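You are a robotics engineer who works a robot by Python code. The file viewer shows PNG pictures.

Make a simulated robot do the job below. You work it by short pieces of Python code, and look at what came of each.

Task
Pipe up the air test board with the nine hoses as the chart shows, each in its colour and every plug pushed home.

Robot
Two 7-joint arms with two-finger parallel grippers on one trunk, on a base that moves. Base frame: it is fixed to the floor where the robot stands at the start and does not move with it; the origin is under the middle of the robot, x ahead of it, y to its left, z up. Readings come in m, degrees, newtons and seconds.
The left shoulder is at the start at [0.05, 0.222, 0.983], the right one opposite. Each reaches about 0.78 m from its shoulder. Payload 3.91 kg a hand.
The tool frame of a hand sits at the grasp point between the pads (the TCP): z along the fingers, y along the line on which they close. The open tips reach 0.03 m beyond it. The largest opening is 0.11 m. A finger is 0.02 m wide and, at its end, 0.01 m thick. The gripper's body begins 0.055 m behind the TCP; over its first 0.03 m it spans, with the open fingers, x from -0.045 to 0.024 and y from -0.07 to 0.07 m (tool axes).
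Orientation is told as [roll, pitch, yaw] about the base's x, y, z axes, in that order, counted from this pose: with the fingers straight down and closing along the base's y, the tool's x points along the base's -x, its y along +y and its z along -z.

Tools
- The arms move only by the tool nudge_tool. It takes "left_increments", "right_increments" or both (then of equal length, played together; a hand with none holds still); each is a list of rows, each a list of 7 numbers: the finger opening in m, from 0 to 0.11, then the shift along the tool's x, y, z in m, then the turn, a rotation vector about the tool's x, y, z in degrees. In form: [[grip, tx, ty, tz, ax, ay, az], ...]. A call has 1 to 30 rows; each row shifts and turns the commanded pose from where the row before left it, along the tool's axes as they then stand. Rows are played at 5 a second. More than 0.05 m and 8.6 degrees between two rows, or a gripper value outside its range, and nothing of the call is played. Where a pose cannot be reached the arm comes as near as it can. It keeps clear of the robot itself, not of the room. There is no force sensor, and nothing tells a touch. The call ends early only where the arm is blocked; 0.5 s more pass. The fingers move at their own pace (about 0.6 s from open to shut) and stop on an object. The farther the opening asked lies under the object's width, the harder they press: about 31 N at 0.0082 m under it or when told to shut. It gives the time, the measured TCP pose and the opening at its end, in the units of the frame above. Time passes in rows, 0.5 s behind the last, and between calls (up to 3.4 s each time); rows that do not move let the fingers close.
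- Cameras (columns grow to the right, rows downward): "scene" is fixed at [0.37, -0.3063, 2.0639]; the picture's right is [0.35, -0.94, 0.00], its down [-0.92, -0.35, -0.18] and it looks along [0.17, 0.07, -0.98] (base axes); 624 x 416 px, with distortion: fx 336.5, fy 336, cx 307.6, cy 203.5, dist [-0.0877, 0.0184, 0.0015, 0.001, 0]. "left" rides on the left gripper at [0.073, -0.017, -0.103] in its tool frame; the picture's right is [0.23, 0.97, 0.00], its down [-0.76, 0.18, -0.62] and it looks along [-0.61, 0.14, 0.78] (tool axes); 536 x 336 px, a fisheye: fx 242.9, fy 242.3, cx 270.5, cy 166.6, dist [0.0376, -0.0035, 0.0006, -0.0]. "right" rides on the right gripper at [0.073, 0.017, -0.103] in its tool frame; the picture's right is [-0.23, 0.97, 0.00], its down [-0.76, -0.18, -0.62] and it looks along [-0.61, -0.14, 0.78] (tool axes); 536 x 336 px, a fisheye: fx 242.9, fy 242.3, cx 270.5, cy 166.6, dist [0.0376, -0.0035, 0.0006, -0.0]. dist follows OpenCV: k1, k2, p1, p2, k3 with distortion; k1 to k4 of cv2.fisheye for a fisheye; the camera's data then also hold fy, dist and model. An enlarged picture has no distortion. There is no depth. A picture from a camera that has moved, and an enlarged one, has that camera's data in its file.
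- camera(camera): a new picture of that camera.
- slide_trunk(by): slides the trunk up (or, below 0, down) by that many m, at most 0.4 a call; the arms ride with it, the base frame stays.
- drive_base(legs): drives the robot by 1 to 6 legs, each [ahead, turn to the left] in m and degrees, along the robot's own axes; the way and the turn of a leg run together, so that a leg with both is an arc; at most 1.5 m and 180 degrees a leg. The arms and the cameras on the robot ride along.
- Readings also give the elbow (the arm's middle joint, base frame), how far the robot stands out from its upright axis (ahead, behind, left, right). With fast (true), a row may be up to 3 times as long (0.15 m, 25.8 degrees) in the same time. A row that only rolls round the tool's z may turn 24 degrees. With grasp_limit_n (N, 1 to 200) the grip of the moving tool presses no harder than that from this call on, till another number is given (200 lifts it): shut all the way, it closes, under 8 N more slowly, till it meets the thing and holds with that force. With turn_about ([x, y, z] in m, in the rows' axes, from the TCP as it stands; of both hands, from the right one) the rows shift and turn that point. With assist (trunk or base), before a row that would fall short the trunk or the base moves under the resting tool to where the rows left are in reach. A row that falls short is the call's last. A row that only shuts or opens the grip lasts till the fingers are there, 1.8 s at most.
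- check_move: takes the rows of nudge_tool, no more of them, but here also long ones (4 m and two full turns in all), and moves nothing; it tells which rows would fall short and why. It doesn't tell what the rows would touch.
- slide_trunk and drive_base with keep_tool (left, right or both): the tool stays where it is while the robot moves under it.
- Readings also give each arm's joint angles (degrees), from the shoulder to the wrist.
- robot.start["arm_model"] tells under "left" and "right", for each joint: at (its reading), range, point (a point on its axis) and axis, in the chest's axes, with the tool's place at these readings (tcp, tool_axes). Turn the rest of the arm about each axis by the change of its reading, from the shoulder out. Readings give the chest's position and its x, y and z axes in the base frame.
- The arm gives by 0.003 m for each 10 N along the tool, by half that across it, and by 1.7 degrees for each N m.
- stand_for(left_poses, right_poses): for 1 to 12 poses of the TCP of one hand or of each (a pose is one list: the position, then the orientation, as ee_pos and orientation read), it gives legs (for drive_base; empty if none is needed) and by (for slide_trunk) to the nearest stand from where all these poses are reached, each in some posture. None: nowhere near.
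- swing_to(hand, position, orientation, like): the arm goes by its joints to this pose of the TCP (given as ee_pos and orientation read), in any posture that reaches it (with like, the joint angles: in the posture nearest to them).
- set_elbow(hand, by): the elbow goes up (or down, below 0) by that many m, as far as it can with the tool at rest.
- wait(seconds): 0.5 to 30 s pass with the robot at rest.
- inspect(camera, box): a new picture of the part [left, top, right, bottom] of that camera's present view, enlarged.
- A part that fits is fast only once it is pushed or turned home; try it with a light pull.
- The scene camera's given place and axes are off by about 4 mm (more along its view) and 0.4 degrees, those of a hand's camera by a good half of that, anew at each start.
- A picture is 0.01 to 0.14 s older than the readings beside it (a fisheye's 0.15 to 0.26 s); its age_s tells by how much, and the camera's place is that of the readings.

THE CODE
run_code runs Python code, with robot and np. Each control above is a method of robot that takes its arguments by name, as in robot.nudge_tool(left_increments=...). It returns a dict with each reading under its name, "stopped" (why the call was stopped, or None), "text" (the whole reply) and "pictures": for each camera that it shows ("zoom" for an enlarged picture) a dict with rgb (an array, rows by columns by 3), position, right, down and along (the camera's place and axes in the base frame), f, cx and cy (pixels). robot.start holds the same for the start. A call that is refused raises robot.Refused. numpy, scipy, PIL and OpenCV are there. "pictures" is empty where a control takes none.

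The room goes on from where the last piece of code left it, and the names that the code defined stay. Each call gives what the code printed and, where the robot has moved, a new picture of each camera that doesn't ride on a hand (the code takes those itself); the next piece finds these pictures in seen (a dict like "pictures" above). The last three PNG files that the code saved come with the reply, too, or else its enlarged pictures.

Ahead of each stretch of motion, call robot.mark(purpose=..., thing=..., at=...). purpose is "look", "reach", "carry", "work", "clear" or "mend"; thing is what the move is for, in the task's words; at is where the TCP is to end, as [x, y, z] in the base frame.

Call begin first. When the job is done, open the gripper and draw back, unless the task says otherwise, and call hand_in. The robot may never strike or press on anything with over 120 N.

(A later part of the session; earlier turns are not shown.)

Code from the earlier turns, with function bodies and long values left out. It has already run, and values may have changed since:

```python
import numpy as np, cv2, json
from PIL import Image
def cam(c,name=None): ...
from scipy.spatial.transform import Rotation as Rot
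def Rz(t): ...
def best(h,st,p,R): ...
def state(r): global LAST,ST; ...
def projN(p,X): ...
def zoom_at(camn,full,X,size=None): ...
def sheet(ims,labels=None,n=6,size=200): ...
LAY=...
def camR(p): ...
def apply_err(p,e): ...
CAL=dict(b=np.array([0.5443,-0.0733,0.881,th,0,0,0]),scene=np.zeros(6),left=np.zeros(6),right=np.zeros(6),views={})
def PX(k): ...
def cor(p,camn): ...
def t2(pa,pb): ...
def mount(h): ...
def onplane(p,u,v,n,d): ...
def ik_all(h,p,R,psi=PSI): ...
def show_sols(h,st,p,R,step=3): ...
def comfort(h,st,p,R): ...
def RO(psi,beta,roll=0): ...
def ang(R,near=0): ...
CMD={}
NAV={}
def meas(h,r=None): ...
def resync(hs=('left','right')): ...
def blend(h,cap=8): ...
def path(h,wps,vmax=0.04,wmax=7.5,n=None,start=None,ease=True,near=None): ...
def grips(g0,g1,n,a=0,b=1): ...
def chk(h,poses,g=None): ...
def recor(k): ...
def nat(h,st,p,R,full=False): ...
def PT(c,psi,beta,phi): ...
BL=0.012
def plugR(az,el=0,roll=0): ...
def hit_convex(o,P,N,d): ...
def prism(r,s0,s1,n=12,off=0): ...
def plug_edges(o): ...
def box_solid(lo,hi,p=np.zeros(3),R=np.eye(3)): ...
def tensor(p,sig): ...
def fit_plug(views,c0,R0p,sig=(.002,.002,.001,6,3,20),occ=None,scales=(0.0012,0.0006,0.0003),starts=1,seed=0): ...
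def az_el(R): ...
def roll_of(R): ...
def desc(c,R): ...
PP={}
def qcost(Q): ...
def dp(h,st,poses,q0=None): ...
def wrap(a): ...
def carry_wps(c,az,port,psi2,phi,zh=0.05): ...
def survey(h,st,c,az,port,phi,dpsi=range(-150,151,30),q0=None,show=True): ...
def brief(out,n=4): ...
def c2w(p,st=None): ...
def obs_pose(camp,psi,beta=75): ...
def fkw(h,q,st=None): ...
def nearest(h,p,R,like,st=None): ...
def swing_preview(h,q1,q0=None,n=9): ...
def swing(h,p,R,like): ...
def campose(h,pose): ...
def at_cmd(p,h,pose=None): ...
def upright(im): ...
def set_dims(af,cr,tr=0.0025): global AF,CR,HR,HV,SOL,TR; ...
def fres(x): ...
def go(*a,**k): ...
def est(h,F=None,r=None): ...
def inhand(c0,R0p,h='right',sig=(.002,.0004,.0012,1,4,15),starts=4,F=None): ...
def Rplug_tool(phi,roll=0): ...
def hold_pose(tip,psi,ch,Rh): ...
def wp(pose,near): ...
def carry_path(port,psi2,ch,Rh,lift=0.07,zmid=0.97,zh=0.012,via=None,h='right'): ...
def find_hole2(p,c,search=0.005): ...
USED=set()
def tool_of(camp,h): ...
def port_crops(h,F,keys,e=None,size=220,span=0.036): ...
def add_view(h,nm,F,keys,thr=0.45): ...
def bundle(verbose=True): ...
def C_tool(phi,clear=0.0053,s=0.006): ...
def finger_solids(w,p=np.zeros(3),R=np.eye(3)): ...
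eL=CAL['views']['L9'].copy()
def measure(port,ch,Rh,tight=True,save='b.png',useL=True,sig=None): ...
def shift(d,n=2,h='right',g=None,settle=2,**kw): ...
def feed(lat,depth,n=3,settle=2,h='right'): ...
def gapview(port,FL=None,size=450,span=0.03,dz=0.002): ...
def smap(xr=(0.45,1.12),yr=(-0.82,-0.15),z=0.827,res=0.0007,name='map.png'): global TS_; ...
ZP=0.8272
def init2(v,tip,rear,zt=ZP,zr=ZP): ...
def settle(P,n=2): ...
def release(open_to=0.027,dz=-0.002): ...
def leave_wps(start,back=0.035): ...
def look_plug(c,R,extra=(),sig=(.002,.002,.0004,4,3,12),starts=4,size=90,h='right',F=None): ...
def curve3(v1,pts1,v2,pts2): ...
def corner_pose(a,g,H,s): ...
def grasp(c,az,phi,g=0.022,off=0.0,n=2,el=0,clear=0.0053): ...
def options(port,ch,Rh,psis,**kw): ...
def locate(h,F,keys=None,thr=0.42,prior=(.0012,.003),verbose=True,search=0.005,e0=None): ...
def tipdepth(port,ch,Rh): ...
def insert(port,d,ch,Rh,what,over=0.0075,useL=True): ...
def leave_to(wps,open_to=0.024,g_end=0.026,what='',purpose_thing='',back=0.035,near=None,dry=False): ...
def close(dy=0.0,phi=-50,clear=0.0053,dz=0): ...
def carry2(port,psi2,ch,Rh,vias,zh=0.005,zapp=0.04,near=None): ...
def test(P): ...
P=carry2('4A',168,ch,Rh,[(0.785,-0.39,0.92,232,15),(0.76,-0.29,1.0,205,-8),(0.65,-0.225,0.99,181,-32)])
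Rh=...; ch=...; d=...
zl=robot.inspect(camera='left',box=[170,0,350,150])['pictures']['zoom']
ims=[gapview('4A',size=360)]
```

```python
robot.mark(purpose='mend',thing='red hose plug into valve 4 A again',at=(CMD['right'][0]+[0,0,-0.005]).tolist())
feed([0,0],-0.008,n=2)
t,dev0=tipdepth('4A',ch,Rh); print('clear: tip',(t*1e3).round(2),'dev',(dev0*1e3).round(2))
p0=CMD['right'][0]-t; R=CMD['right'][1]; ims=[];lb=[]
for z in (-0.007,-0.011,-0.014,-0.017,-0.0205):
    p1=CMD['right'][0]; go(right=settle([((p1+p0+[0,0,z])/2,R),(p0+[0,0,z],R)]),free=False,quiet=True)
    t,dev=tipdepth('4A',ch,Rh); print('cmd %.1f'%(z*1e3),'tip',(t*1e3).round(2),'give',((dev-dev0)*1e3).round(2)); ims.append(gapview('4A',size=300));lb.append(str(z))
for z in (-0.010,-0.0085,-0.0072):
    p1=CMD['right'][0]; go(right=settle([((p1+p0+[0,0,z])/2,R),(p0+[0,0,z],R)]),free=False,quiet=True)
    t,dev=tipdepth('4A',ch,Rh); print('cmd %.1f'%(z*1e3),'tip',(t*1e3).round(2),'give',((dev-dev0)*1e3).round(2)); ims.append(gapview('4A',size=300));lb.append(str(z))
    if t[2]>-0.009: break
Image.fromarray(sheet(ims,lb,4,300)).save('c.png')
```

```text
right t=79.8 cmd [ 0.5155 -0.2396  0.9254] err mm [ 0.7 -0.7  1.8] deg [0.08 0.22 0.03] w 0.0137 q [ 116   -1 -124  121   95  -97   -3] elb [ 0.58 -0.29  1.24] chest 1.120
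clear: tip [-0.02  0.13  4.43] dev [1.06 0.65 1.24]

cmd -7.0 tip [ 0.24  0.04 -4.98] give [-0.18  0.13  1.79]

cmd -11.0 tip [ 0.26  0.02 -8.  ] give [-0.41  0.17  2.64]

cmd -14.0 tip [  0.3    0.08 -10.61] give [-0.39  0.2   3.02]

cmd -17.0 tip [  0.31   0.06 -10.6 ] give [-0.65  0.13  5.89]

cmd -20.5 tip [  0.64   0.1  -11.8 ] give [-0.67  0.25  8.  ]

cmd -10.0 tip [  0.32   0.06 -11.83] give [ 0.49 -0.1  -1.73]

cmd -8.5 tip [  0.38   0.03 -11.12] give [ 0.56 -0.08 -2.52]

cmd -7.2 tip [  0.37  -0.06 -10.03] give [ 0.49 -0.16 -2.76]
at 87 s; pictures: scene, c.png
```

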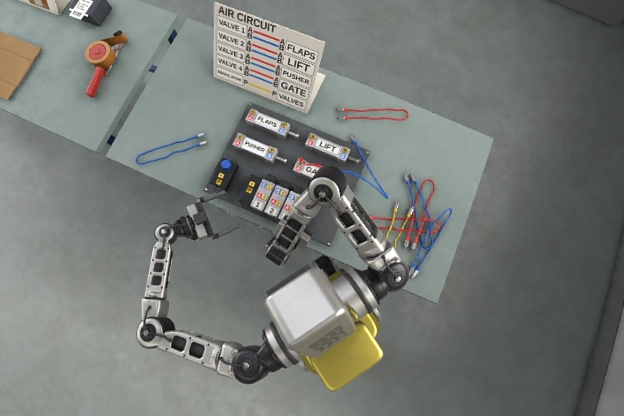

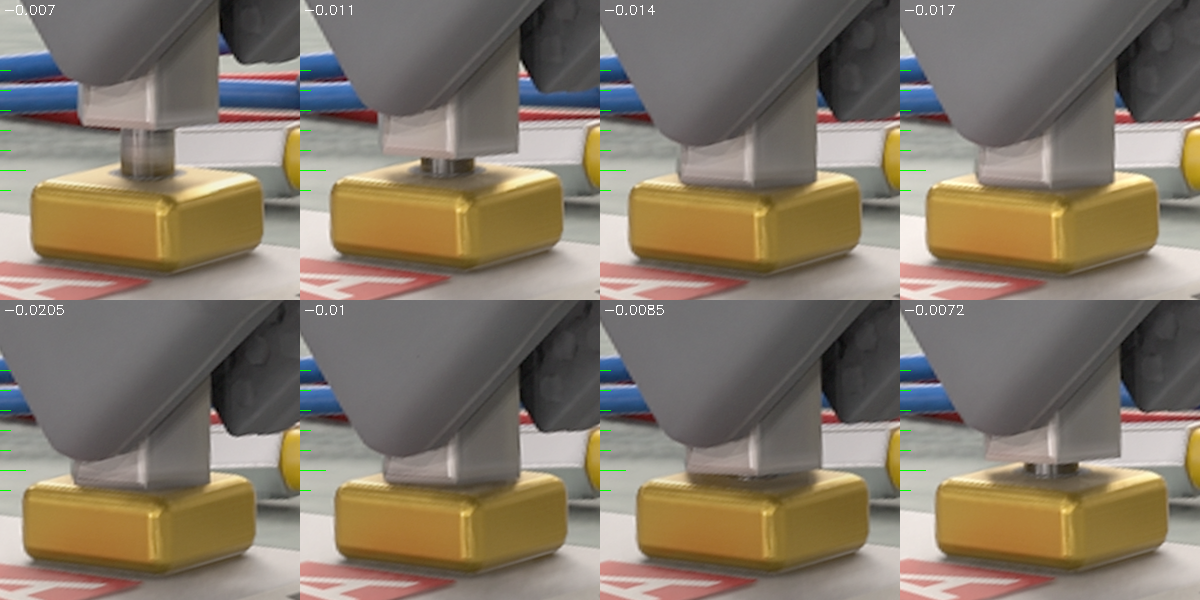

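```python
ims=[];lb=[]
def step_to(z,port,n=2,s=3):
    p1=CMD['right'][0]; P=[(p1+(p0+[0,0,z]-p1)*t,R) for t in np.arange(1,n+1)/n]
    import io,contextlib
    with contextlib.redirect_stdout(io.StringIO()): go(right=settle(P,s),free=False,quiet=True)
    t,dev=tipdepth(port,ch,Rh); print('cmd %.1f'%(z*1e3),'tip',(t*1e3).round(2),'dev',(dev*1e3).round(2),'readings z',est('right')[:,2],'rot',est('right')[:,3:].mean(0).round(2)); ims.append(gapview(port,size=300));lb.append(str(z)); return t
step_to(-0.0072,'4A',1,4)
step_to(-0.0103,'4A')
step_to(-0.0125,'4A')
Image.fromarray(sheet(ims,lb,3,300)).save('c.png')
```

```text
cmd -7.2 tip [  0.38  -0.07 -10.02] dev [ 1.55  0.49 -1.51] readings z [-1.01 -1.16] rot [0.16 0.28 0.12]
cmd -10.3 tip [  0.42  -0.04 -10.05] dev [1.13 0.55 1.31] readings z [1.79 1.68] rot [ 0.16 -0.37  0.06]
cmd -12.5 tip [  0.54   0.   -10.14] dev [1.08 0.68 3.33] readings z [3.49 3.31] rot [ 0.07 -0.5  -0.02]
at 90 s; pictures: scene, c.png
```

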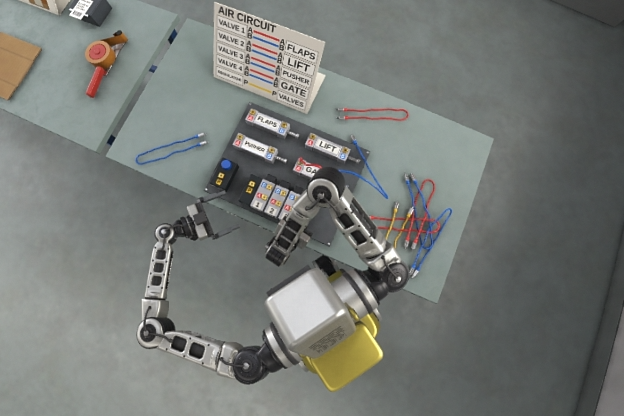

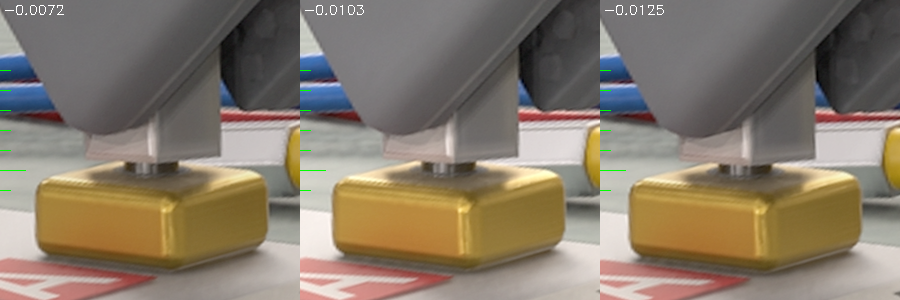

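```python
robot.mark(purpose='mend',thing='red hose plug into valve 4 A again',at=(p0+[0,0,-0.012]).tolist())
ims=[];lb=[]
step_to(0.016,'4A',4,3)
d,ch,Rh,_=measure('4A',ch,Rh,tight=False)
p0=CMD['right'][0]-d; ims=[];lb=[]
step_to(0.002,'4A',3,3)
step_to(-0.0155,'4A',4,3)
for z in (-0.0095,-0.0082,-0.007):
    t=step_to(z,'4A',2,3)
    if t[2]>-0.0093: break
Image.fromarray(sheet(ims[1:],lb[1:],4,300)).save('c.png')
```

```text
cmd 16.0 tip [-0.22 -1.4  16.14] dev [ 0.74 -0.76  1.33] readings z [1.89 0.92] rot [0.1  0.12 0.02]
right cam shift mm [ 0.8  -1.09  1.32] deg [ 0.16  0.03 -0.  ] FB:0.2 PA:0.1 PB:0.2 1A:0.5 1B:0.3 2A:0.3 2B:0.5 3A:0.6 3B:0.1
tool dev [ 0.74 -0.76  1.34] tip-port [-0.56 -1.13 18.05] tilt deg [-0.9  1.2] in tool [ 0.8  -0.1  27.83]
cmd 2.0 tip [-0.6   1.19  0.76] dev [0.15 0.46 0.09] readings z [0.33 0.03] rot [0.08 0.13 0.04]
cmd -15.5 tip [ -0.09   0.58 -10.39] dev [ 0.08 -0.07  6.13] readings z [6.53 7.17] rot [-0.08 -0.86 -0.08]
cmd -9.5 tip [ -0.24   0.51 -10.16] dev [ 0.56 -0.15  0.7 ] readings z [0.93 1.38] rot [-0.06  0.16 -0.08]
cmd -8.2 tip [ -0.3    0.48 -10.1 ] dev [ 0.71 -0.22 -0.43] readings z [-0.87  0.33] rot [0.04 0.4  0.01]
cmd -7.0 tip [ -0.28   0.49 -10.08] dev [ 0.86 -0.22 -1.55] readings z [-1.97 -1.04] rot [0.07 0.69 0.08]
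at 98 s; pictures: scene, b.png, c.png
```

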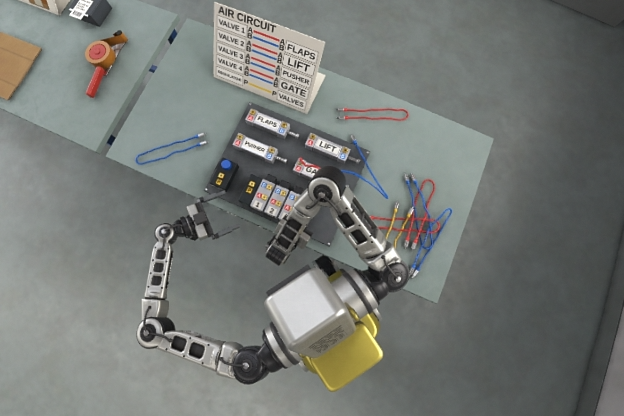

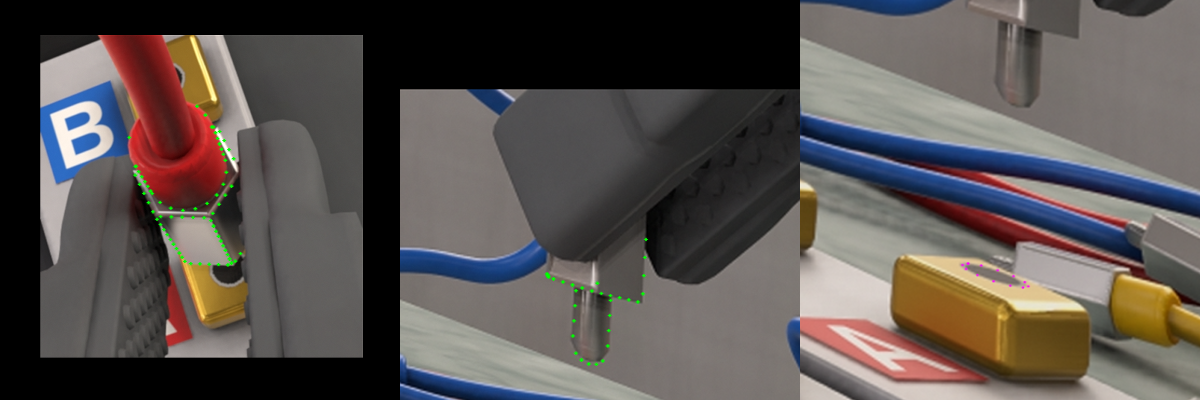

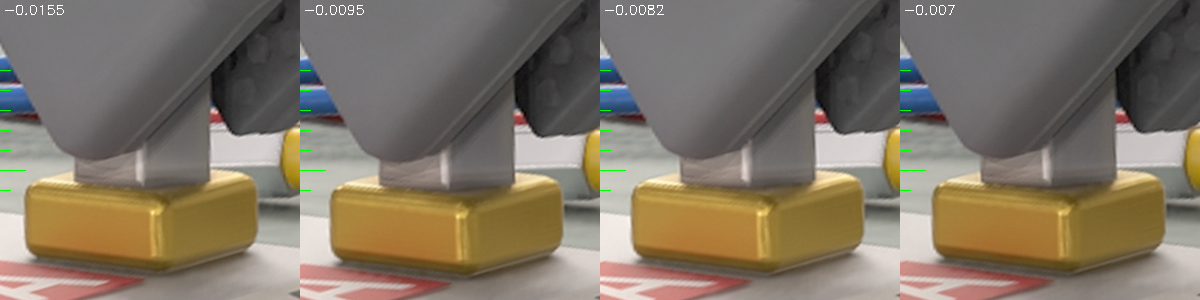

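```python
ims=[];lb=[]
for z in (-0.006,-0.005):
    t=step_to(z,'4A',1,3)
    if t[2]>-0.0097: break
Image.fromarray(sheet(ims,lb,2,300)).save('c.png')
```

```text
cmd -6.0 tip [-0.24  0.5  -8.59] dev [ 0.87 -0.11 -1.08] readings z [ 0.23 -0.28] rot [-0.07  0.48 -0.04]
at 99 s; pictures: scene, c.png
```

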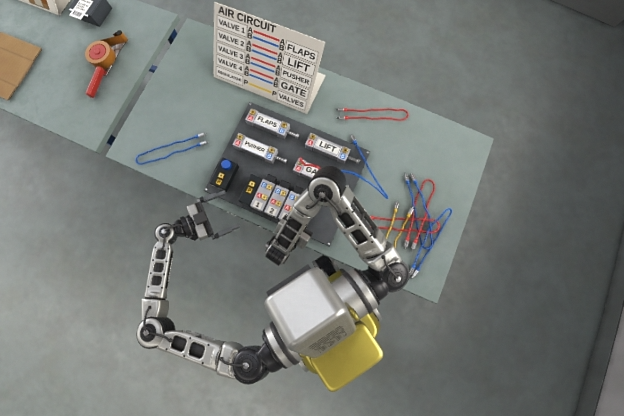

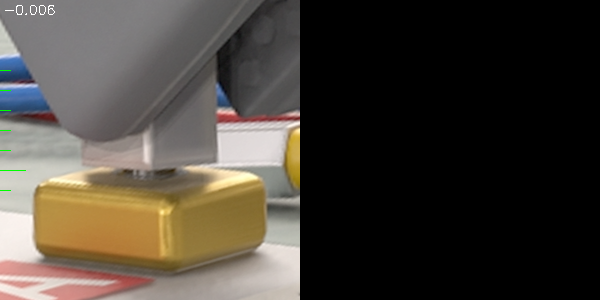

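```python
ims=[];lb=[]
robot.mark(purpose='mend',thing='red hose plug into valve 4 A again',at=(p0+[0,0,-0.010]).tolist())
step_to(0.012,'4A',4,1)
p0=p0+[0.0002,-0.0006,0]
step_to(-0.0155,'4A',7,2)
step_to(-0.0088,'4A',2,2)
Image.fromarray(sheet(ims[1:],lb[1:],2,360)).save('c.png')
S=cam('scene'); vs=cor(zoom_at('scene',S,[0.895,-0.30,ZP]),'scene')
c,R_,sc,vis=fit_plug([vs],[0.895,-0.301,ZP+0.002],plugR(42,-12),sig=(.003,.003,.001,8,6,20),starts=8); PP['B2b']=(c,R_); print(desc(c,R_)); Image.fromarray(vis[0]).save('b.png')
```

```text
cmd 12.0 tip [0.6  1.39 8.93] dev [ 1.33  0.58 -1.74] readings z [0.33 1.32] rot [0.14 0.01 0.03]
cmd -15.5 tip [  0.13   0.39 -10.24] dev [0.07 0.29 6.27] readings z [6.63 7.24] rot [ 0.01 -0.88  0.06]
cmd -8.8 tip [  0.04   0.42 -10.2 ] dev [0.79 0.28 0.05] readings z [0.23 0.99] rot [0.14 0.42 0.  ]
c [ 0.8928 -0.3021  0.8295] az 39.9 el -11.5 roll 6
at 103 s; pictures: scene, c.png, b.png
```

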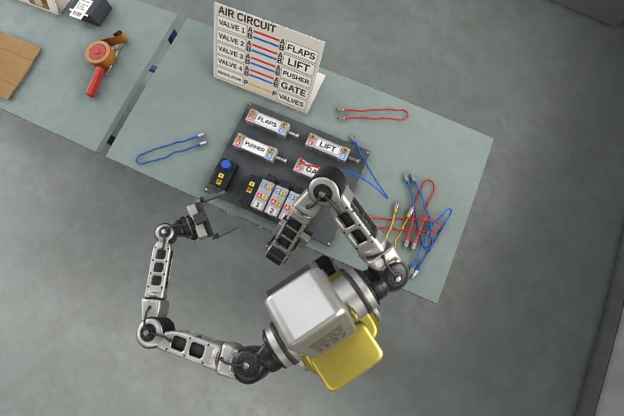

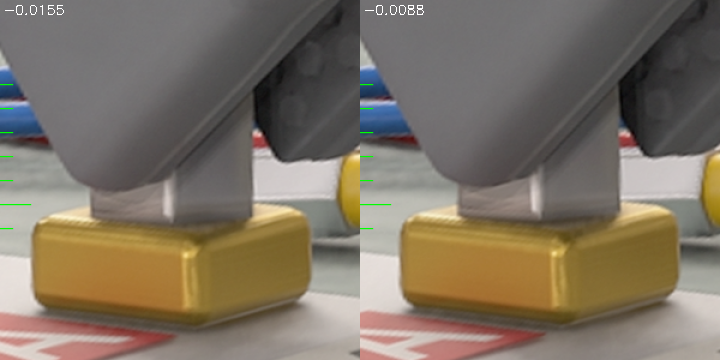

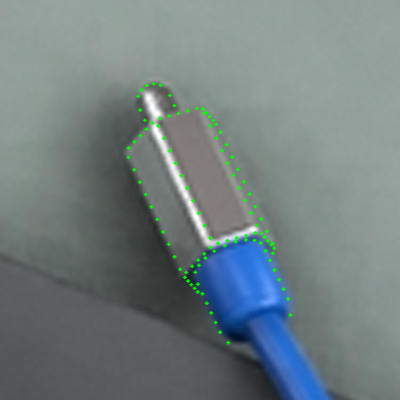

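```python
USED.add('4A')
cB,RB=PP['B2b']
for back in (0,0.08,0.12,0.16):
  for cz in (1.12,1.2):
    st=(ST[0]-back*np.cos(np.radians(54)),ST[1]-back*np.sin(np.radians(54)),54,cz); print(back,cz,'R1 bight',comfort('right',st,np.array([1.06,-0.474,0.824])-RO(5,45)@C_tool(-45),RO(5,45)))
    for psi2 in (250,270,290,-110,-90,-70):
        s=(cB-RO(40,29)@C_tool(-50),RO(40,29)); T=PX('4B')+[0,0,BL]; pm=(40+psi2)/2
        w=[(PT(cB+[-0.01,-0.02,0.08],40,24,-50),40,24),(PT([0.74,-0.41,0.99],pm,-5,-50),pm,-5),(PT(T+[0,-0.03,0.05],psi2,-45,-50),psi2,-45),(PT(T,psi2,-50,-50),psi2,-50)]
        cost,Q,mn=dp('right',st,[s]+path('right',w,start=s,near=40))
        if cost<3000: print('   psi',psi2,'az',wrap(psi2+180),int(cost),round(mn),Q[0].round().astype(int),Q[-1].round().astype(int),fkw('right',Q[-1],st)[2][3].round(2))
```

```text
0 1.12 R1 bight 185
   psi -70 az 110 597 1 [ -49  118   14   97 -104   29 -125] [-32 124  -4 138 -73  -9 -23] [ 0.7  -0.59  1.25]
0 1.2 R1 bight 200
   psi -70 az 110 430 4 [  18   62  -27   90 -132   58 -148] [ -18   44    0  129 -111   58  -34] [ 0.58 -0.68  0.99]
0.08 1.12 R1 bight 160
   psi 270 az 90 673 3 [  89   63 -108   76   77  -47   37] [ 105   72 -128  133   34  -30 -124] [ 0.68 -0.66  1.14]
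   psi -90 az 90 565 4 [ -62  135   16   76  -70   22 -146] [-46 132  13 133 -13 -23 -60] [ 0.66 -0.59  1.25]
   psi -70 az 110 357 4 [ -62  135   16   76  -70   22 -146] [-53 117  26 122 -56   8 -39] [ 0.68 -0.64  1.19]
0.08 1.2 R1 bight 280
   psi 250 az 70 528 1 [ 52  56 -65  68  60 -50  30] [  44   63  -80  131    6  -56 -108] [ 0.66 -0.65  1.09]
   psi 270 az 90 496 4 [ 48  55 -57  68  57 -52  28] [  21   65  -49  125   36  -37 -153] [ 0.64 -0.69  1.07]
   psi 290 az 110 1804 0 [ 90   0 130  68 108  39 107] [ 105  -19  145  115  122   85 -160] [ 0.48 -0.31  1.26]
   psi -90 az 90 390 9 [  44   54  -50   68 -126   55 -154] [  -1   47  -19  125 -137   51    2] [ 0.57 -0.7   0.99]
   psi -70 az 110 280 13 [  44   54  -50   68 -126   55 -154] [   9   54  -24  115 -104   48  -31] [ 0.61 -0.69  1.02]
0.12 1.12 R1 bight 235
   psi 250 az 70 321 7 [  87   54 -106   63   83  -47   29] [  82   63 -101  131   26  -55 -105] [ 0.66 -0.65  1.09]
   psi 270 az 90 306 12 [ 83  55 -98  63  79 -49  29] [  66   70  -82  124   51  -37 -148] [ 0.65 -0.69  1.07]
   psi 290 az 110 1651 1 [ 99   1 130  63  88  40 123] [ 120  -19  146  113  111   80 -149] [ 0.45 -0.36  1.25]
   psi -110 az 70 548 8 [  69   54  -74   63 -112   57 -154] [  53   62  -69  131 -152   62   60] [ 0.65 -0.66  1.03]
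   psi -90 az 90 428 10 [  65   53  -67   63 -116   59 -155] [  44   67  -56  124 -127   44   24] [ 0.64 -0.7   1.03]
   psi -70 az 110 292 14 [  91   53 -114   63  -93   44 -150] [ 100   68 -119  113  -72   22  -28] [ 0.66 -0.67  1.13]
0.12 1.2 R1 bight 0
   psi 250 az 70 268 9 [ 60  48 -71  53  65 -48  23] [  50   59  -81  123   12  -53 -111] [ 0.64 -0.66  1.09]
   psi 270 az 90 261 12 [ 60  48 -71  53  65 -48  23] [  41   64  -67  117   40  -33 -151] [ 0.64 -0.69  1.09]
   psi 290 az 110 1667 0 [ 87   3 129  53  96  37 123] [ 104  -19  144  106  121   81 -153] [ 0.46 -0.34  1.25]
   psi -110 az 70 529 0 [  54   46  -58   53 -122   52 -160] [  13   45  -36  123 -164   59   38] [ 0.57 -0.69  0.99]
   psi -90 az 90 357 12 [  54   46  -58   53 -122   52 -160] [  16   53  -35  117 -134   44    9] [ 0.59 -0.7   1.02]
   psi -70 az 110 259 15 [ 57  48 -64  53  62 -50  22] [ 35  61 -54 106  86 -36 149] [ 0.63 -0.69  1.08]
0.16 1.12 R1 bight 0
   psi 250 az 70 215 16 [ 79  45 -91  45  82 -51  18] [  83   59 -100  122   30  -52 -109] [ 0.64 -0.66  1.09]
   psi 270 az 90 230 15 [ 77  44 -85  45  77 -53  18] [  71   65  -85  115   57  -35 -153] [ 0.64 -0.69  1.07]
   psi 290 az 110 1528 1 [ 94   6 130  45  76  42 140] [ 117  -18  145  103  110   77 -142] [ 0.43 -0.39  1.24]
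   psi -110 az 70 457 10 [  79   45  -91   45  -98   51 -162] [  66   59  -81  122 -149   56   61] [ 0.63 -0.67  1.05]
   psi -90 az 90 399 10 [  79   45  -91   45  -98   51 -162] [  61   64  -74  115 -123   39   23] [ 0.63 -0.7   1.05]
   psi -70 az 110 265 16 [ 77  44 -85  45  77 -53  18] [ 71  64 -83 103 101 -35 151] [ 0.64 -0.69  1.07]
0.16 1.2 R1 bight 0
   psi 250 az 70 217 16 [ 67  36 -76  30  75 -45  10] [  54   55  -82  115   17  -49 -114] [ 0.62 -0.67  1.09]
   psi 270 az 90 234 16 [ 68  36 -81  30  80 -44  10] [  57   61  -82  108   45  -28 -151] [ 0.63 -0.69  1.11]
   psi 290 az 110 1551 1 [ 81  10 130  30  78  38 146] [ 102  -18  142   97  120   78 -146] [ 0.45 -0.38  1.25]
   psi -110 az 70 571 2 [  67   36  -76   30 -105   45 -170] [  25   46  -45  115 -160   56   40] [ 0.57 -0.69  1.01]
   psi -90 az 90 457 2 [  67   36  -76   30 -105   45 -170] [  42   58  -63  108 -131   34   18] [ 0.61 -0.7   1.08]
   psi -70 az 110 266 16 [ 67  36 -76  30  75 -45  10] [ 51  58 -70  97  96 -33 144] [ 0.62 -0.69  1.1 ]
at 103 s; pictures: none, as the robot has not moved
```

```python
def let_go(what,open_to=0.024,back=0.04,up=0.03,dz=-0.001,h='right'):
    p,R=CMD[h]; p=p+[0,0,dz]; a=ang(R,170)
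    P=[(p,R)]*3+path(h,[(p-back*R[:,2]+[0,0,0.006],*a),(p-back*1.3*R[:,2]+[0,0,up],*a)],start=(p,R),vmax=0.02,near=a[0])
    robot.mark(purpose='clear',thing=what,at=P[-1][0].tolist())
    go(**{h:P,'gr' if h=='right' else 'gl':[0.0]+[open_to]*(len(P)-1)},free=False)
def drive(legs,**kw):
    old=ST; pre={h:CMD[h] for h in CMD}
    r=state(robot.drive_base(legs=legs,**kw)); r=state(robot.wait(seconds=0.5)) if False else r
    print('stand',np.round(ST,4),r['stopped'],'t',r['time'])
    for h in CMD:
        CMD[h]=meas(h); e=est(h); m=e.mean(0); CMD[h]=(CMD[h][0]+m[:3]*1e-3,Rot.from_rotvec(m[3:],degrees=True).as_matrix()@CMD[h][1]); NAV[h]=2
    return r
let_go('red plug in valve 4 A')
robot.mark(purpose='reach',thing='blue hose, second plug',at=(CMD['right'][0]+[-0.07,-0.097,0]).tolist())
drive([[-0.12,0]])
cB,RB=PP['B2b']; azB,elB=az_el(RB); phi=-50; bB=90+phi+elB
w=[(np.array([0.50,-0.39,1.06]),140,-25),(np.array([0.70,-0.41,1.05]),80,10),(PT(cB+[-0.01,-0.01,0.08],azB,bB,phi),azB,bB),(PT(cB+[0,0,0.03],azB,bB,phi),azB,bB)]
P=path('right',w,near=168); test(P)
```

```text
right t=105.1 cmd [ 0.4779 -0.2313  0.9733] err mm [-0.2  0.4  2. ] deg [ 0.3  -0.03  0.04] w 0.0247 q [ 124   -6 -117  118  106  -99   -5] elb [ 0.54 -0.29  1.28] chest 1.121
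stand [ 0.1587 -0.5296 54.2     1.121 ] None t 106.6
24 209 14 [ 101.   53. -124.   65.   93.  -44.   29.] every row is in reach
at 107 s; pictures: scene
```

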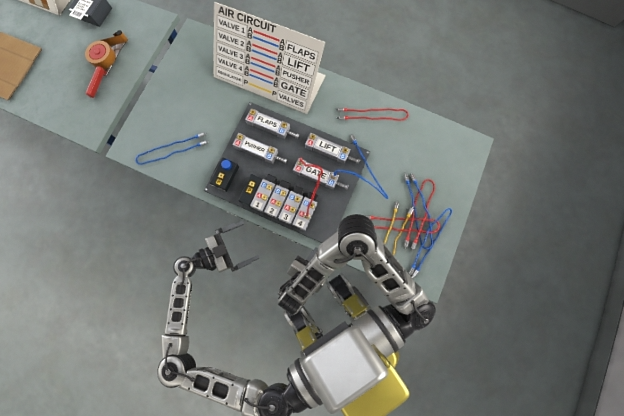

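```python
def cmask(rgb,col):
    f=rgb.astype(np.float32)+4;r,g,b=f[...,0],f[...,1],f[...,2]
    return {'r':(r>1.9*g)&(r>1.7*b)&(r>50),'b':(b>1.7*r)&(b>1.15*g)&(b>45),'y':(r>2.2*b)&(g>1.9*b)&(g>0.62*r)&(r>70)}[col]
def projA(p,X):
    if 'model' not in p: return projN(p,X)
    D=(X-p['position'])@camR(p)
    if p['model']=='fisheye':
        r=np.hypot(D[:,0],D[:,1])+1e-9;t=np.arctan2(r,D[:,2]);k=p['dist'];td=t*(1+k[0]*t**2+k[1]*t**4+k[2]*t**6)
        return np.stack([p['cx']+p['f']*td*D[:,0]/r,p['cy']+p['fy']*td*D[:,1]/r],1)
    raise ValueError
def carve(views,col,xr=(0.46,0.95),yr=(-0.56,0.25),zr=(0.915,1.22),res=0.004,dil=(3,3,3)):
    X=np.stack(np.meshgrid(np.arange(*xr,res),np.arange(*yr,res),np.arange(*zr,res),indexing='ij'),-1).reshape(-1,3)
    for p,k in zip(views,dil):
        m=cv2.dilate(cmask(p['rgb'],col).astype(np.uint8),np.ones((k,k),np.uint8)); uv=np.round(projA(p,X)).astype(int); H,W=m.shape
        ok=(uv[:,0]>=0)&(uv[:,0]<W)&(uv[:,1]>=0)&(uv[:,1]<H); X=X[ok];uv=uv[ok]; X=X[m[uv[:,1],uv[:,0]]>0]
    return X
def box_d(X,lo,hi): return np.linalg.norm(np.maximum(np.maximum(np.array(lo)-X,X-np.array(hi)),0),axis=1)
def seg_d(X,a,b):
    a=np.array(a,float);b=np.array(b,float);t=np.clip((X-a)@(b-a)/((b-a)@(b-a)),0,1);return np.linalg.norm(X-a-t[:,None]*(b-a),axis=1)
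def hand_d(h,pose,X,g=0.02,q=None,st=None):
    p,R=pose;L=(X-p)@R;m=mount(h);cc=m['position']-0.014*m['along']
    d={'finger':box_d(L,[-.01,-g/2-.014,-.055],[.01,g/2+.014,.03]),'rail':box_d(L,[-.024,-.07,-.105],[.024,.07,-.055]),'motor':box_d(L,[-.05,-.025,-.10],[-.02,.025,-.058]),
       'wrist':seg_d(L,[0,0,-.13],[0,0,-.19])-.048,'cam':np.linalg.norm(L-cc,axis=1)-.021,'stalk':seg_d(L,cc,[.03,0,-.16])-.008}
    if q is not None:
        P=fkw(h,q,st)[2]; d['fore']=seg_d(X,P[3],P[5])-.045; d['upper']=seg_d(X,P[1],P[3])-.056
    k=min(d,key=lambda k:d[k].min()); i=d[k].argmin(); return d[k][i],k,X[i]
def clearance(P,X,h='right',g=0.02,lim=0.02,Q=None,st=None):
    if Q is None: Q=dp(h,st or ST,P,LAST[h+'_joint angles'] if st is None else None)[1]
    o=[(i,*hand_d(h,p,X,g,None if Q is None else Q[i],st)) for i,p in enumerate(P)]; b=min(o,key=lambda o:o[1])
    print('  min %.3f %s row %d/%d at %s'%(b[1],b[2],b[0],len(P),b[3].round(2)),'| close:',' '.join('%d:%s%.0f'%(i,k[:2],d*1e3) for i,d,k,_ in o if d<lim))
def show_cloud(clouds,name='b.png'):
    im=np.full((520,1200,3),40,np.uint8)
    for X,colr in clouds:
        for x,y,z in X:
            cv2.circle(im,(int((0.3-y)*700),int((1.1-x)*700)),1,tuple(int(c*np.clip(0.35+(z-0.88)*2.6,0,1)) for c in colr),-1); cv2.circle(im,(700+int((x-0.4)*700),int((1.25-z)*560)),1,colr,-1); cv2.circle(im,(640+int((0.3-y)*620),260+int((1.25-z)*560)),1,colr,-1)
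    for k in LAY:
        x,y,z=PX(k); cv2.putText(im,k,(int((0.3-y)*700)-8,int((1.1-x)*700)+4),0,0.35,(255,255,255),1)
    Image.fromarray(im).save(name)
FL=cam('left','a'); vS=cor(robot.inspect(camera='scene',box=[205,85,415,255])['pictures']['zoom'],'scene'); vL=at_cmd(FL,'left')
XR=carve([vS,vL],'r',yr=(-0.4,-0.1)); XB=carve([vS,vL],'b',yr=(-0.56,-0.2),zr=(0.9,1.1)); print(len(XR),len(XB),XR[XR[:,2].argmax()]); show_cloud([(XR,(255,60,60)),(XB,(80,140,255))])
clearance(P,np.vstack([XR,XB]))
```

```text
2660 946 [ 0.796 -0.324  1.219]
  min -0.007 cam row 22/24 at [ 0.76 -0.38  0.96] | close: 17:fi20 18:fi7 20:wr19 21:ca-1 22:ca-7 23:ca1
at 107 s; pictures: a.png, b.png
```

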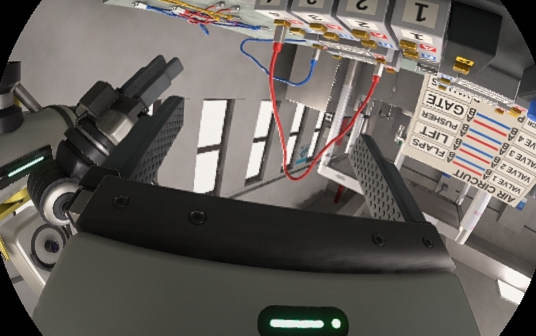

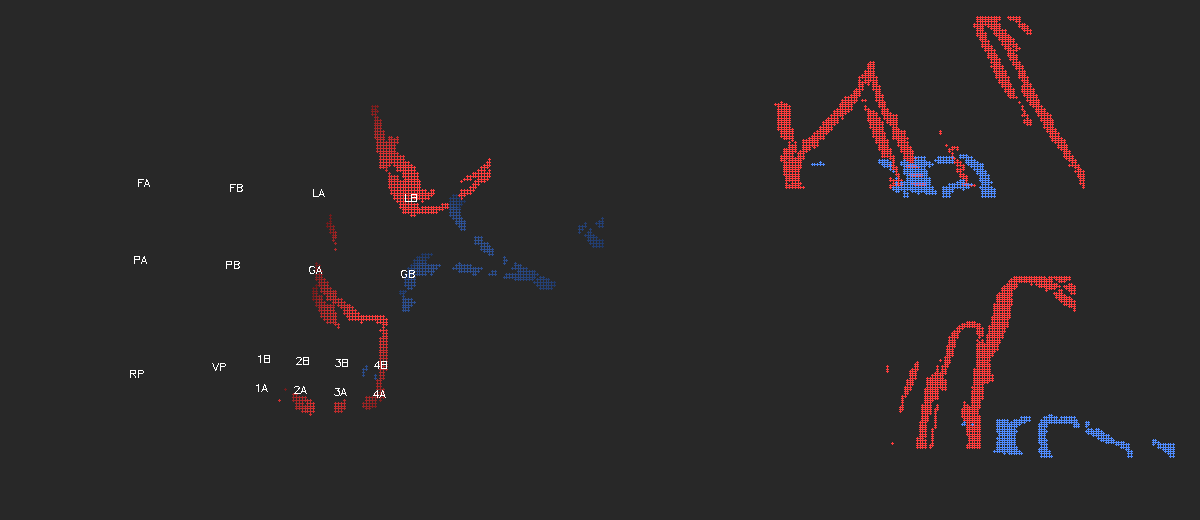

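```python
from scipy.spatial import cKDTree
from scipy.sparse.csgraph import connected_components
def comp(X,seeds,r=0.0075):
    T_=cKDTree(X); n,l=connected_components(T_.sparse_distance_matrix(T_,r),directed=False)
    keep={l[T_.query(s)[1]] for s in seeds if T_.query(s)[0]<0.015}; return X[np.isin(l,list(keep))]
XR=comp(XR,[PX('4A')+[0,0,0.05],PX('GA')+[0,0,0.05]]); XB=XB[XB[:,0]<0.735]; ARCH={'4A':XR}
clearance(P,np.vstack([XR,XB]))
robot.mark(purpose='reach',thing='blue hose, second plug',at=P[-1][0].tolist())
go(right=settle(P),gr=0.028)
c1,R1,vis,v=look_plug(cB,RB,sig=(.002,.002,.0007,4,4,15),starts=6)
c2,R2,sc,vis2=fit_plug([v,vs],c1,R1,sig=(.002,.002,.002,3,3,8),starts=3); print(desc(c2,R2))
Image.fromarray(sheet(vis+vis2,None,3,400)).save('a.png')
```

```text
min 0.033 cam row 22/24 at [ 0.72 -0.37  0.96] | close: 
right t=111.9 cmd [ 0.8833 -0.31    0.8861] err mm [ 0.  -1.3 -0.3] deg [-0.15  0.04 -0.09] w 0.0283 q [  99   53 -121   64   92  -45   28] elb [ 0.67 -0.6   1.14] chest 1.121
c [ 0.8895 -0.3027  0.8291] az 40.2 el -10.4 roll -3 sc 0.258
c [ 0.8921 -0.3011  0.8267] az 40.4 el -10.3 roll 0
at 112 s; pictures: scene, a.png
```

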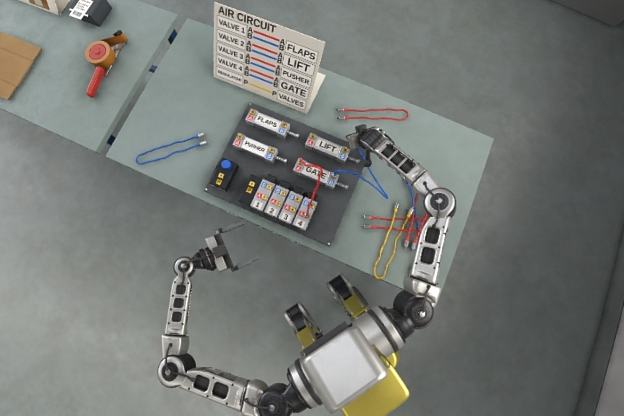

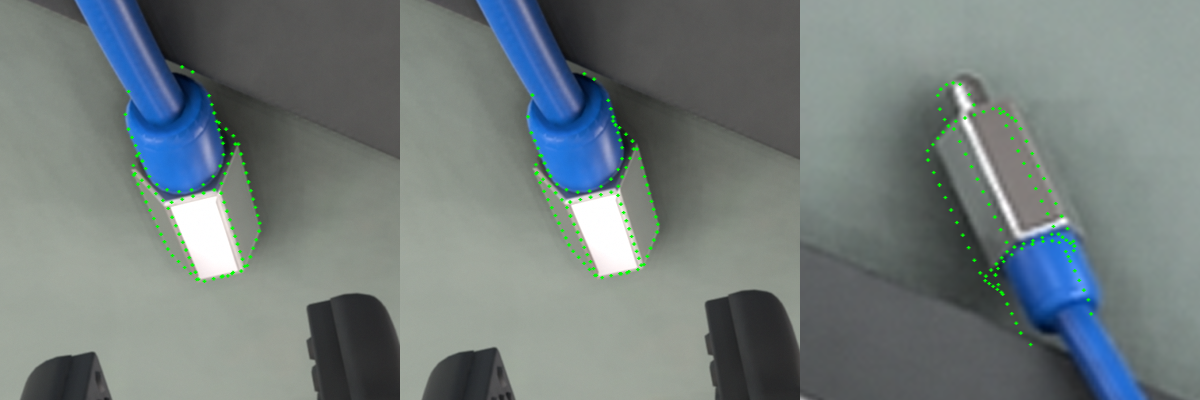

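```python
def descend(c,az,el,phi,clear=0.0053,g=0.024,n=3,off=0,h='right'):
    b=90-abs(phi)+el; R=RO(az,b); pg=np.asarray(c)-R@C_tool(phi,clear)+R[:,1]*off
    P=path(h,[(pg,az,b)],n=n,ease=False,near=az); go(**{h:settle(P),'gr' if h=='right' else 'gl':g},free=False)
    c1,R1,vis,v=look_plug(c,plugR(az,el),sig=(.0015,.002,.0012,4,4,15),h=h); ct=R.T@(c1-pg); f=np.radians(abs(phi)); k=ct-[0.0098,0,0.0295]
    print('in tool',(ct*1e3).round(1),'above corner %.1f, ahead %.1f'%(-(k[0]*np.cos(f)+k[2]*np.sin(f))*1e3,(-k[0]*np.sin(f)+k[2]*np.cos(f))*1e3))
    Image.fromarray(sheet(vis+[v['rgb']],None,2,400)).save('b.png'); return ct
ct=descend([0.8905,-0.3021,0.8282],40.3,-10.3,-50,0.006)
if abs(ct[1])<0.003: ch,Rh=close(ct[1],-50,0.006)
```

```text
right t=113.0 cmd [ 0.8805 -0.3106  0.8538] err mm [3.1 0.3 2.9] deg [ 0.45 -0.4  -0.05] w 0.0241 q [  95   53 -121   64   89  -40   30] elb [ 0.67 -0.6   1.13] chest 1.121
c [ 0.8888 -0.3032  0.8262] az 40.2 el -11.2 roll 1 sc 0.194
in tool [ 4.1  0.3 29.5] above corner 3.7, ahead 4.4
right t=113.9 cmd [ 0.8803 -0.3103  0.8538] err mm [-0.  -1.2  1.5] deg [-0.   -0.4  -0.15] w 0.0139 q [  95   53 -121   64   89  -40   31] elb [ 0.66 -0.59  1.13] chest 1.121
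in hand c [ 2.9   0.11 28.48] phi -51.0 side -0.6 roll 0 tip [-14.2   -0.1   42.32] sc 0.242
at 114 s; pictures: scene, b.png, a.png
```

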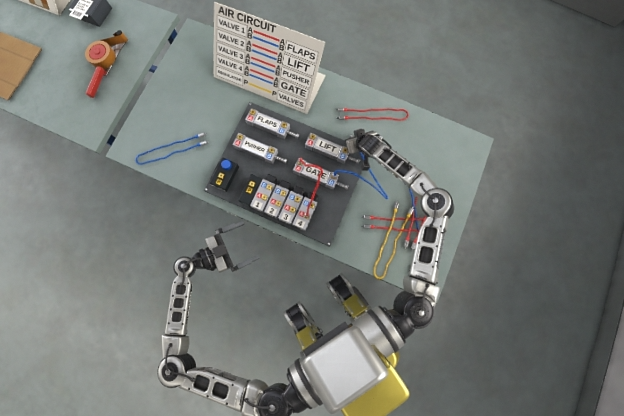

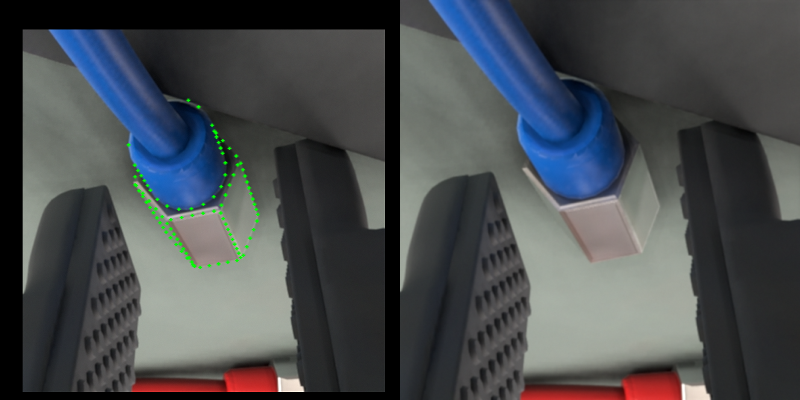

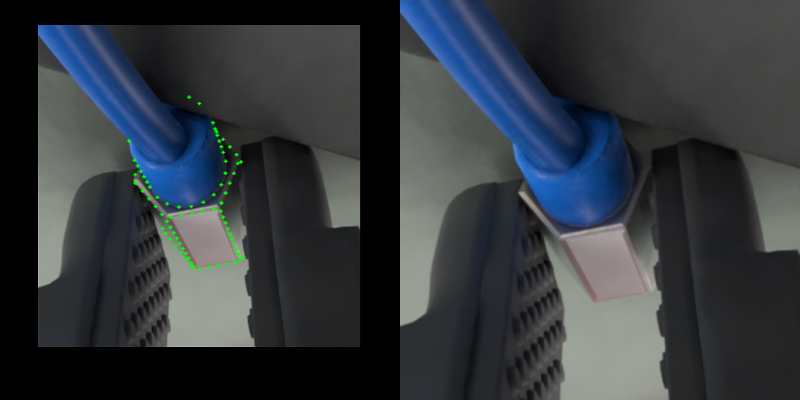

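```python
def bw(v,u,z): return np.array([CAL['b'][0],CAL['b'][1],0])+Rz(np.array(CAL['b'][3]))@np.array([v*1e-3,u*1e-3,0])+[0,0,z]
def slab(v0,v1,u0,u1,z,st=5): return np.array([bw(v,u,z) for v in np.linspace(v0,v1,int(abs(v1-v0)/st)+2) for u in np.linspace(u0,u1,int(abs(u1-u0)/st)+2)])
S_=[slab(-62,336,-287,233,0.8325,12),slab(335,336,-287,233,0.8325,3),slab(-62,336,-287,-286,0.8325,3),slab(-62,336,232,233,0.8325,3),slab(-48,62,-186,85,0.8726,6),slab(-32,72,150,210,0.8726,6),slab(36,72,161,198,0.9)]
for v in (173,283):
    for u in (183,-67): S_+=[slab(v-40,v+12,u-148,u+14,0.8726,6),slab(v-22,v-6,u-196,u-148,0.862)]
S_+=[slab(LAY[k][0]-9,LAY[k][0]+9,LAY[k][1]-9,LAY[k][1]+9,0.8806,6) for k in LAY]
ch0=np.array([[0.953,0.328,0.82],[0.930,-0.096,0.82]]);top=np.array([[1.05,0.322,1.15],[1.027,-0.102,1.15]])
S_.append(np.array([(ch0[0]*(1-a)+ch0[1]*a)*(1-b)+(top[0]*(1-a)+top[1]*a)*b for a in np.linspace(0,1,36) for b in np.linspace(0,1,28)]))
STATIC=np.vstack(S_); print(len(STATIC))
def plugs_cloud(): return np.array([PX(k)+[0.007*np.cos(a),0.007*np.sin(a),z] for k in USED for z in np.arange(0.004,0.04,0.008) for a in np.arange(0,6.28,1.05)])
def carry3(port,psi2,ch,Rh,vias,app=(0,0,0.04),zh=0.005,near=None,h='right'):
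    w=[(np.array(v[:3])-RO(v[3],v[4])@ch,v[3],v[4]) for v in vias]; T=PX(port)+[0,0,zh]
    w+=[wp(hold_pose(T+app,psi2,ch,Rh),psi2),wp(hold_pose(T,psi2,ch,Rh),psi2)]
    return path(h,w,near=vias[0][3] if near is None else near)
for psi2 in (250,260):
    P=carry3('4B',psi2,ch,Rh,[(0.888,-0.305,0.90,45,26),(0.78,-0.40,0.99,110,0),(0.63,-0.37,0.98,210,-35)],app=(0,-0.025,0.035)); test(P); clearance(P,np.vstack([XR,plugs_cloud()]),g=0.014); clearance(P[2:],STATIC,g=0.014)
```

```text
6548
34 1000000000 -99 None every row is in reach
  min 0.009 finger row 33/34 at [ 0.55 -0.24  0.92] | close: 32:fi11 33:fi9
  min 0.016 finger row 31/32 at [ 0.57 -0.25  0.88] | close: 31:fi16
36 1000000000 -99 None every row is in reach
  min 0.010 finger row 35/36 at [ 0.55 -0.24  0.92] | close: 34:fi12 35:fi10
  min 0.016 finger row 33/34 at [ 0.57 -0.25  0.88] | close: 33:fi16
at 114 s; pictures: scene
```

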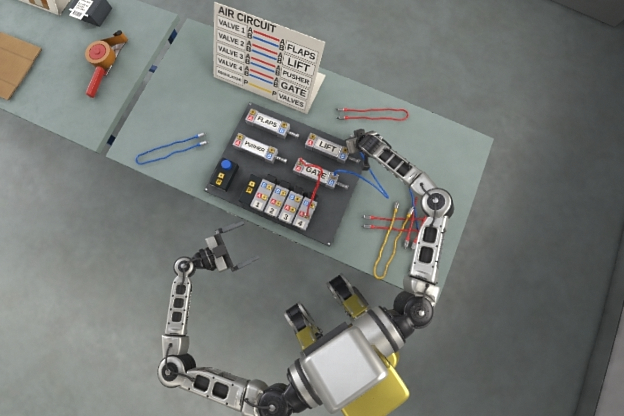

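```python
print([int(best('right',ST,*p)[0]) for p in P])
for vias in ([(0.888,-0.305,0.90,45,26),(0.79,-0.39,0.97,110,15),(0.66,-0.37,0.98,200,-20)],[(0.888,-0.305,0.90,45,26),(0.80,-0.38,0.96,120,20),(0.68,-0.38,0.985,210,-10)]):
    P=carry3('4B',255,ch,Rh,vias,app=(0,-0.025,0.035)); print([int(best('right',ST,*p)[0]) for p in P]); test(P); clearance(P,np.vstack([XR,plugs_cloud()]),g=0.014)
```

```text
[53, 52, 48, 46, 42, 37, 34, 30, 28, 27, 25, 23, 22, 21, 21, 21, 21, 21, 22, 22, 23, 21, 17, 13, 9, 6, 3, 1, 0, 0, 0, 1, 3, 8, 12, 14]
[53, 52, 49, 46, 44, 42, 40, 37, 35, 34, 33, 30, 28, 26, 24, 25, 25, 25, 25, 25, 25, 26, 27, 22, 18, 15, 11, 8, 6, 4, 3, 3, 7, 10, 12]
35 406 3 [  72.   66.  -88.  131.   31.  -52. -118.] every row is in reach
  min 0.010 finger row 34/35 at [ 0.55 -0.24  0.92] | close: 33:fi12 34:fi10
[53, 52, 50, 48, 47, 45, 44, 42, 41, 39, 36, 33, 31, 29, 28, 27, 25, 24, 24, 23, 24, 24, 25, 26, 27, 28, 24, 19, 14, 10, 7, 5, 4, 7, 10, 12]
36 404 4 [  72.   66.  -88.  131.   31.  -52. -118.] every row is in reach
  min 0.010 finger row 35/36 at [ 0.55 -0.24  0.92] | close: 34:fi12 35:fi10
at 114 s; pictures: scene
```

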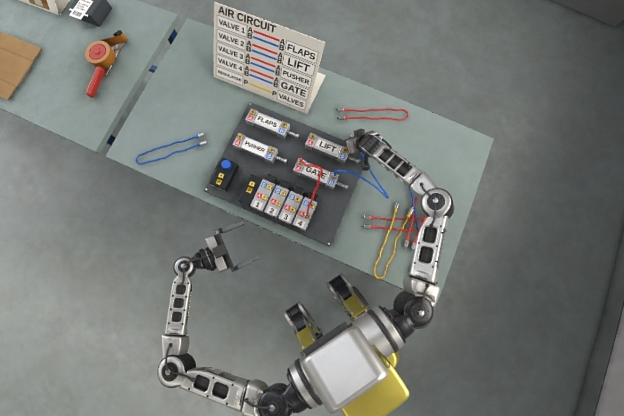

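```python
for psi2 in (-60,-70,-80,-90):
    P=carry3('4B',psi2,ch,Rh,[(0.888,-0.305,0.90,38,24),(0.80,-0.39,0.98,5,-5),(0.66,-0.36,0.99,psi2*0.7,-35)],app=(0.005,-0.025,0.035)); test(P); clearance(P,np.vstack([XR,plugs_cloud()]),g=0.014)
```

```text
22 289 15 [ 109.   65. -129.  107.  140.  -27.  118.] every row is in reach
  min 0.013 finger row 21/22 at [ 0.55 -0.24  0.92] | close: 20:fi20 21:fi13
23 368 11 [ 112.   66. -132.  114.  116.  -18.  147.] every row is in reach
  min 0.011 finger row 22/23 at [ 0.55 -0.24  0.92] | close: 21:fi17 22:fi11
24 7232 4 [  29.   62.  -35.  121. -110.   49.   -3.] right hand would fall short: row 22, 24 (row 22: joint 3, 7 at its end (1 is at the shoulder); short by 0.011 m and 1.0 degrees; another posture of the arm reaches the last pose; with assist the robot looks for a place from which 
  min 0.010 finger row 23/24 at [ 0.55 -0.24  0.92] | close: 22:fi15 23:fi10
25 5921 5 [-44. 142.  10. 126. 150.  22. 146.] right hand would fall short: row 22, 23, 24 (row 22: joint 3, 7 at its end (1 is at the shoulder); short by 0.022 m and 5.0 degrees; another posture of the arm reaches the last pose; with assist the robot looks for a place from wh
  min 0.010 finger row 24/25 at [ 0.55 -0.24  0.92] | close: 23:fi13 24:fi10
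at 114 s; pictures: scene
```

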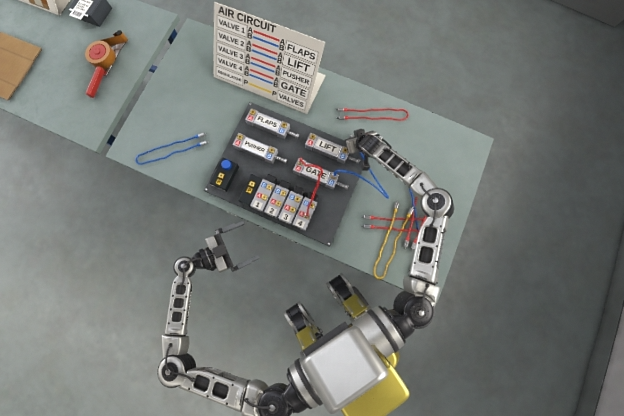

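```python
for vias in ([(0.89,-0.31,0.90,38,22),(0.86,-0.40,1.0,0,-20),(0.73,-0.46,1.01,-40,-42),(0.62,-0.37,0.97,-60,-48)],[(0.89,-0.31,0.90,38,22),(0.85,-0.39,1.0,0,-15),(0.73,-0.44,1.01,-40,-38),(0.62,-0.36,0.97,-60,-48)]):
    P=carry3('4B',-65,ch,Rh,vias,app=(0.005,-0.02,0.03)); ok=test(P); clearance(P,np.vstack([XR,plugs_cloud()]),g=0.014); clearance(P[2:],STATIC,g=0.014)
    if ok: break
if ok:
    robot.mark(purpose='carry',thing='blue hose plug to valve 4 B',at=P[-1][0].tolist())
    k=int(len(P)*0.62); P2=P[k:]; go(right=P[:k],free=False)
    FL=cam('left'); zl=robot.inspect(camera='left',box=[150,0,400,230])['pictures']['zoom']; Image.fromarray(upright(zl['rgb'])).save('b.png')
```

```text
25 1000000000 -99 None right hand would fall short: row 7, 8, 9, 10, 11 (row 7: the arm is stretched; short by 0.01 m and 5.0 degrees; another posture of the arm reaches the last pose; with assist the robot looks for a place from which the rows are in r
  min 0.012 finger row 24/25 at [ 0.55 -0.24  0.92] | close: 23:fi18 24:fi12
  min 0.016 finger row 22/23 at [ 0.57 -0.25  0.88] | close: 22:fi16
24 1000000000 -99 None right hand would fall short: row 8, 9 (row 8: joint 4 at its end (1 is at the shoulder); short by 0.007 m and 4.0 degrees; another posture of the arm reaches the last pose; with assist the robot looks for a place from which the ro
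  min 0.012 finger row 23/24 at [ 0.55 -0.24  0.92] | close: 22:fi18 23:fi12
  min 0.016 finger row 21/22 at [ 0.57 -0.25  0.88] | close: 21:fi16
at 114 s; pictures: scene
```

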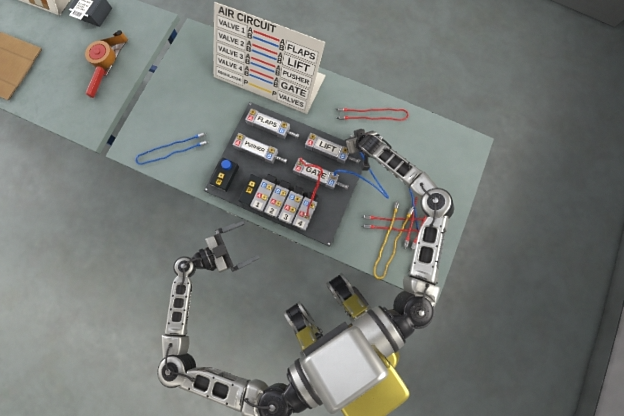

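```python
for vias in ([(0.885,-0.315,0.90,36,22),(0.82,-0.41,0.99,-5,-8),(0.72,-0.45,1.01,-42,-36),(0.62,-0.37,0.97,-60,-48)],[(0.885,-0.315,0.90,36,22),(0.81,-0.41,0.98,-8,-3),(0.71,-0.44,1.0,-45,-32),(0.62,-0.36,0.97,-60,-48)]):
    P=carry3('4B',-65,ch,Rh,vias,app=(0.005,-0.02,0.03)); ok=test(P); clearance(P,np.vstack([XR,plugs_cloud()]),g=0.014)
    if ok: break
if ok:
    robot.mark(purpose='carry',thing='blue hose plug to valve 4 B',at=P[-1][0].tolist())
    k=int(len(P)*0.66); P2=P[k:]; go(right=P[:k],free=False)
    FL=cam('left'); zl=robot.inspect(camera='left',box=[150,0,400,230])['pictures']['zoom']; Image.fromarray(upright(zl['rgb'])).save('b.png')
```

```text
24 902 2 [ 48.  67. -55. 111.  98. -45. 148.] every row is in reach
  min 0.012 finger row 23/24 at [ 0.55 -0.24  0.92] | close: 22:fi18 23:fi12
right t=117.7 cmd [ 0.7452 -0.4621  1.0312] err mm [ 0.6 -1.5 -0.5] deg [-0.2   0.15  0.2 ] w 0.0139 q [ 123   81 -116   79  128  -96   95] elb [ 0.63 -0.74  1.15] chest 1.121
at 118 s; pictures: scene, b.png
```

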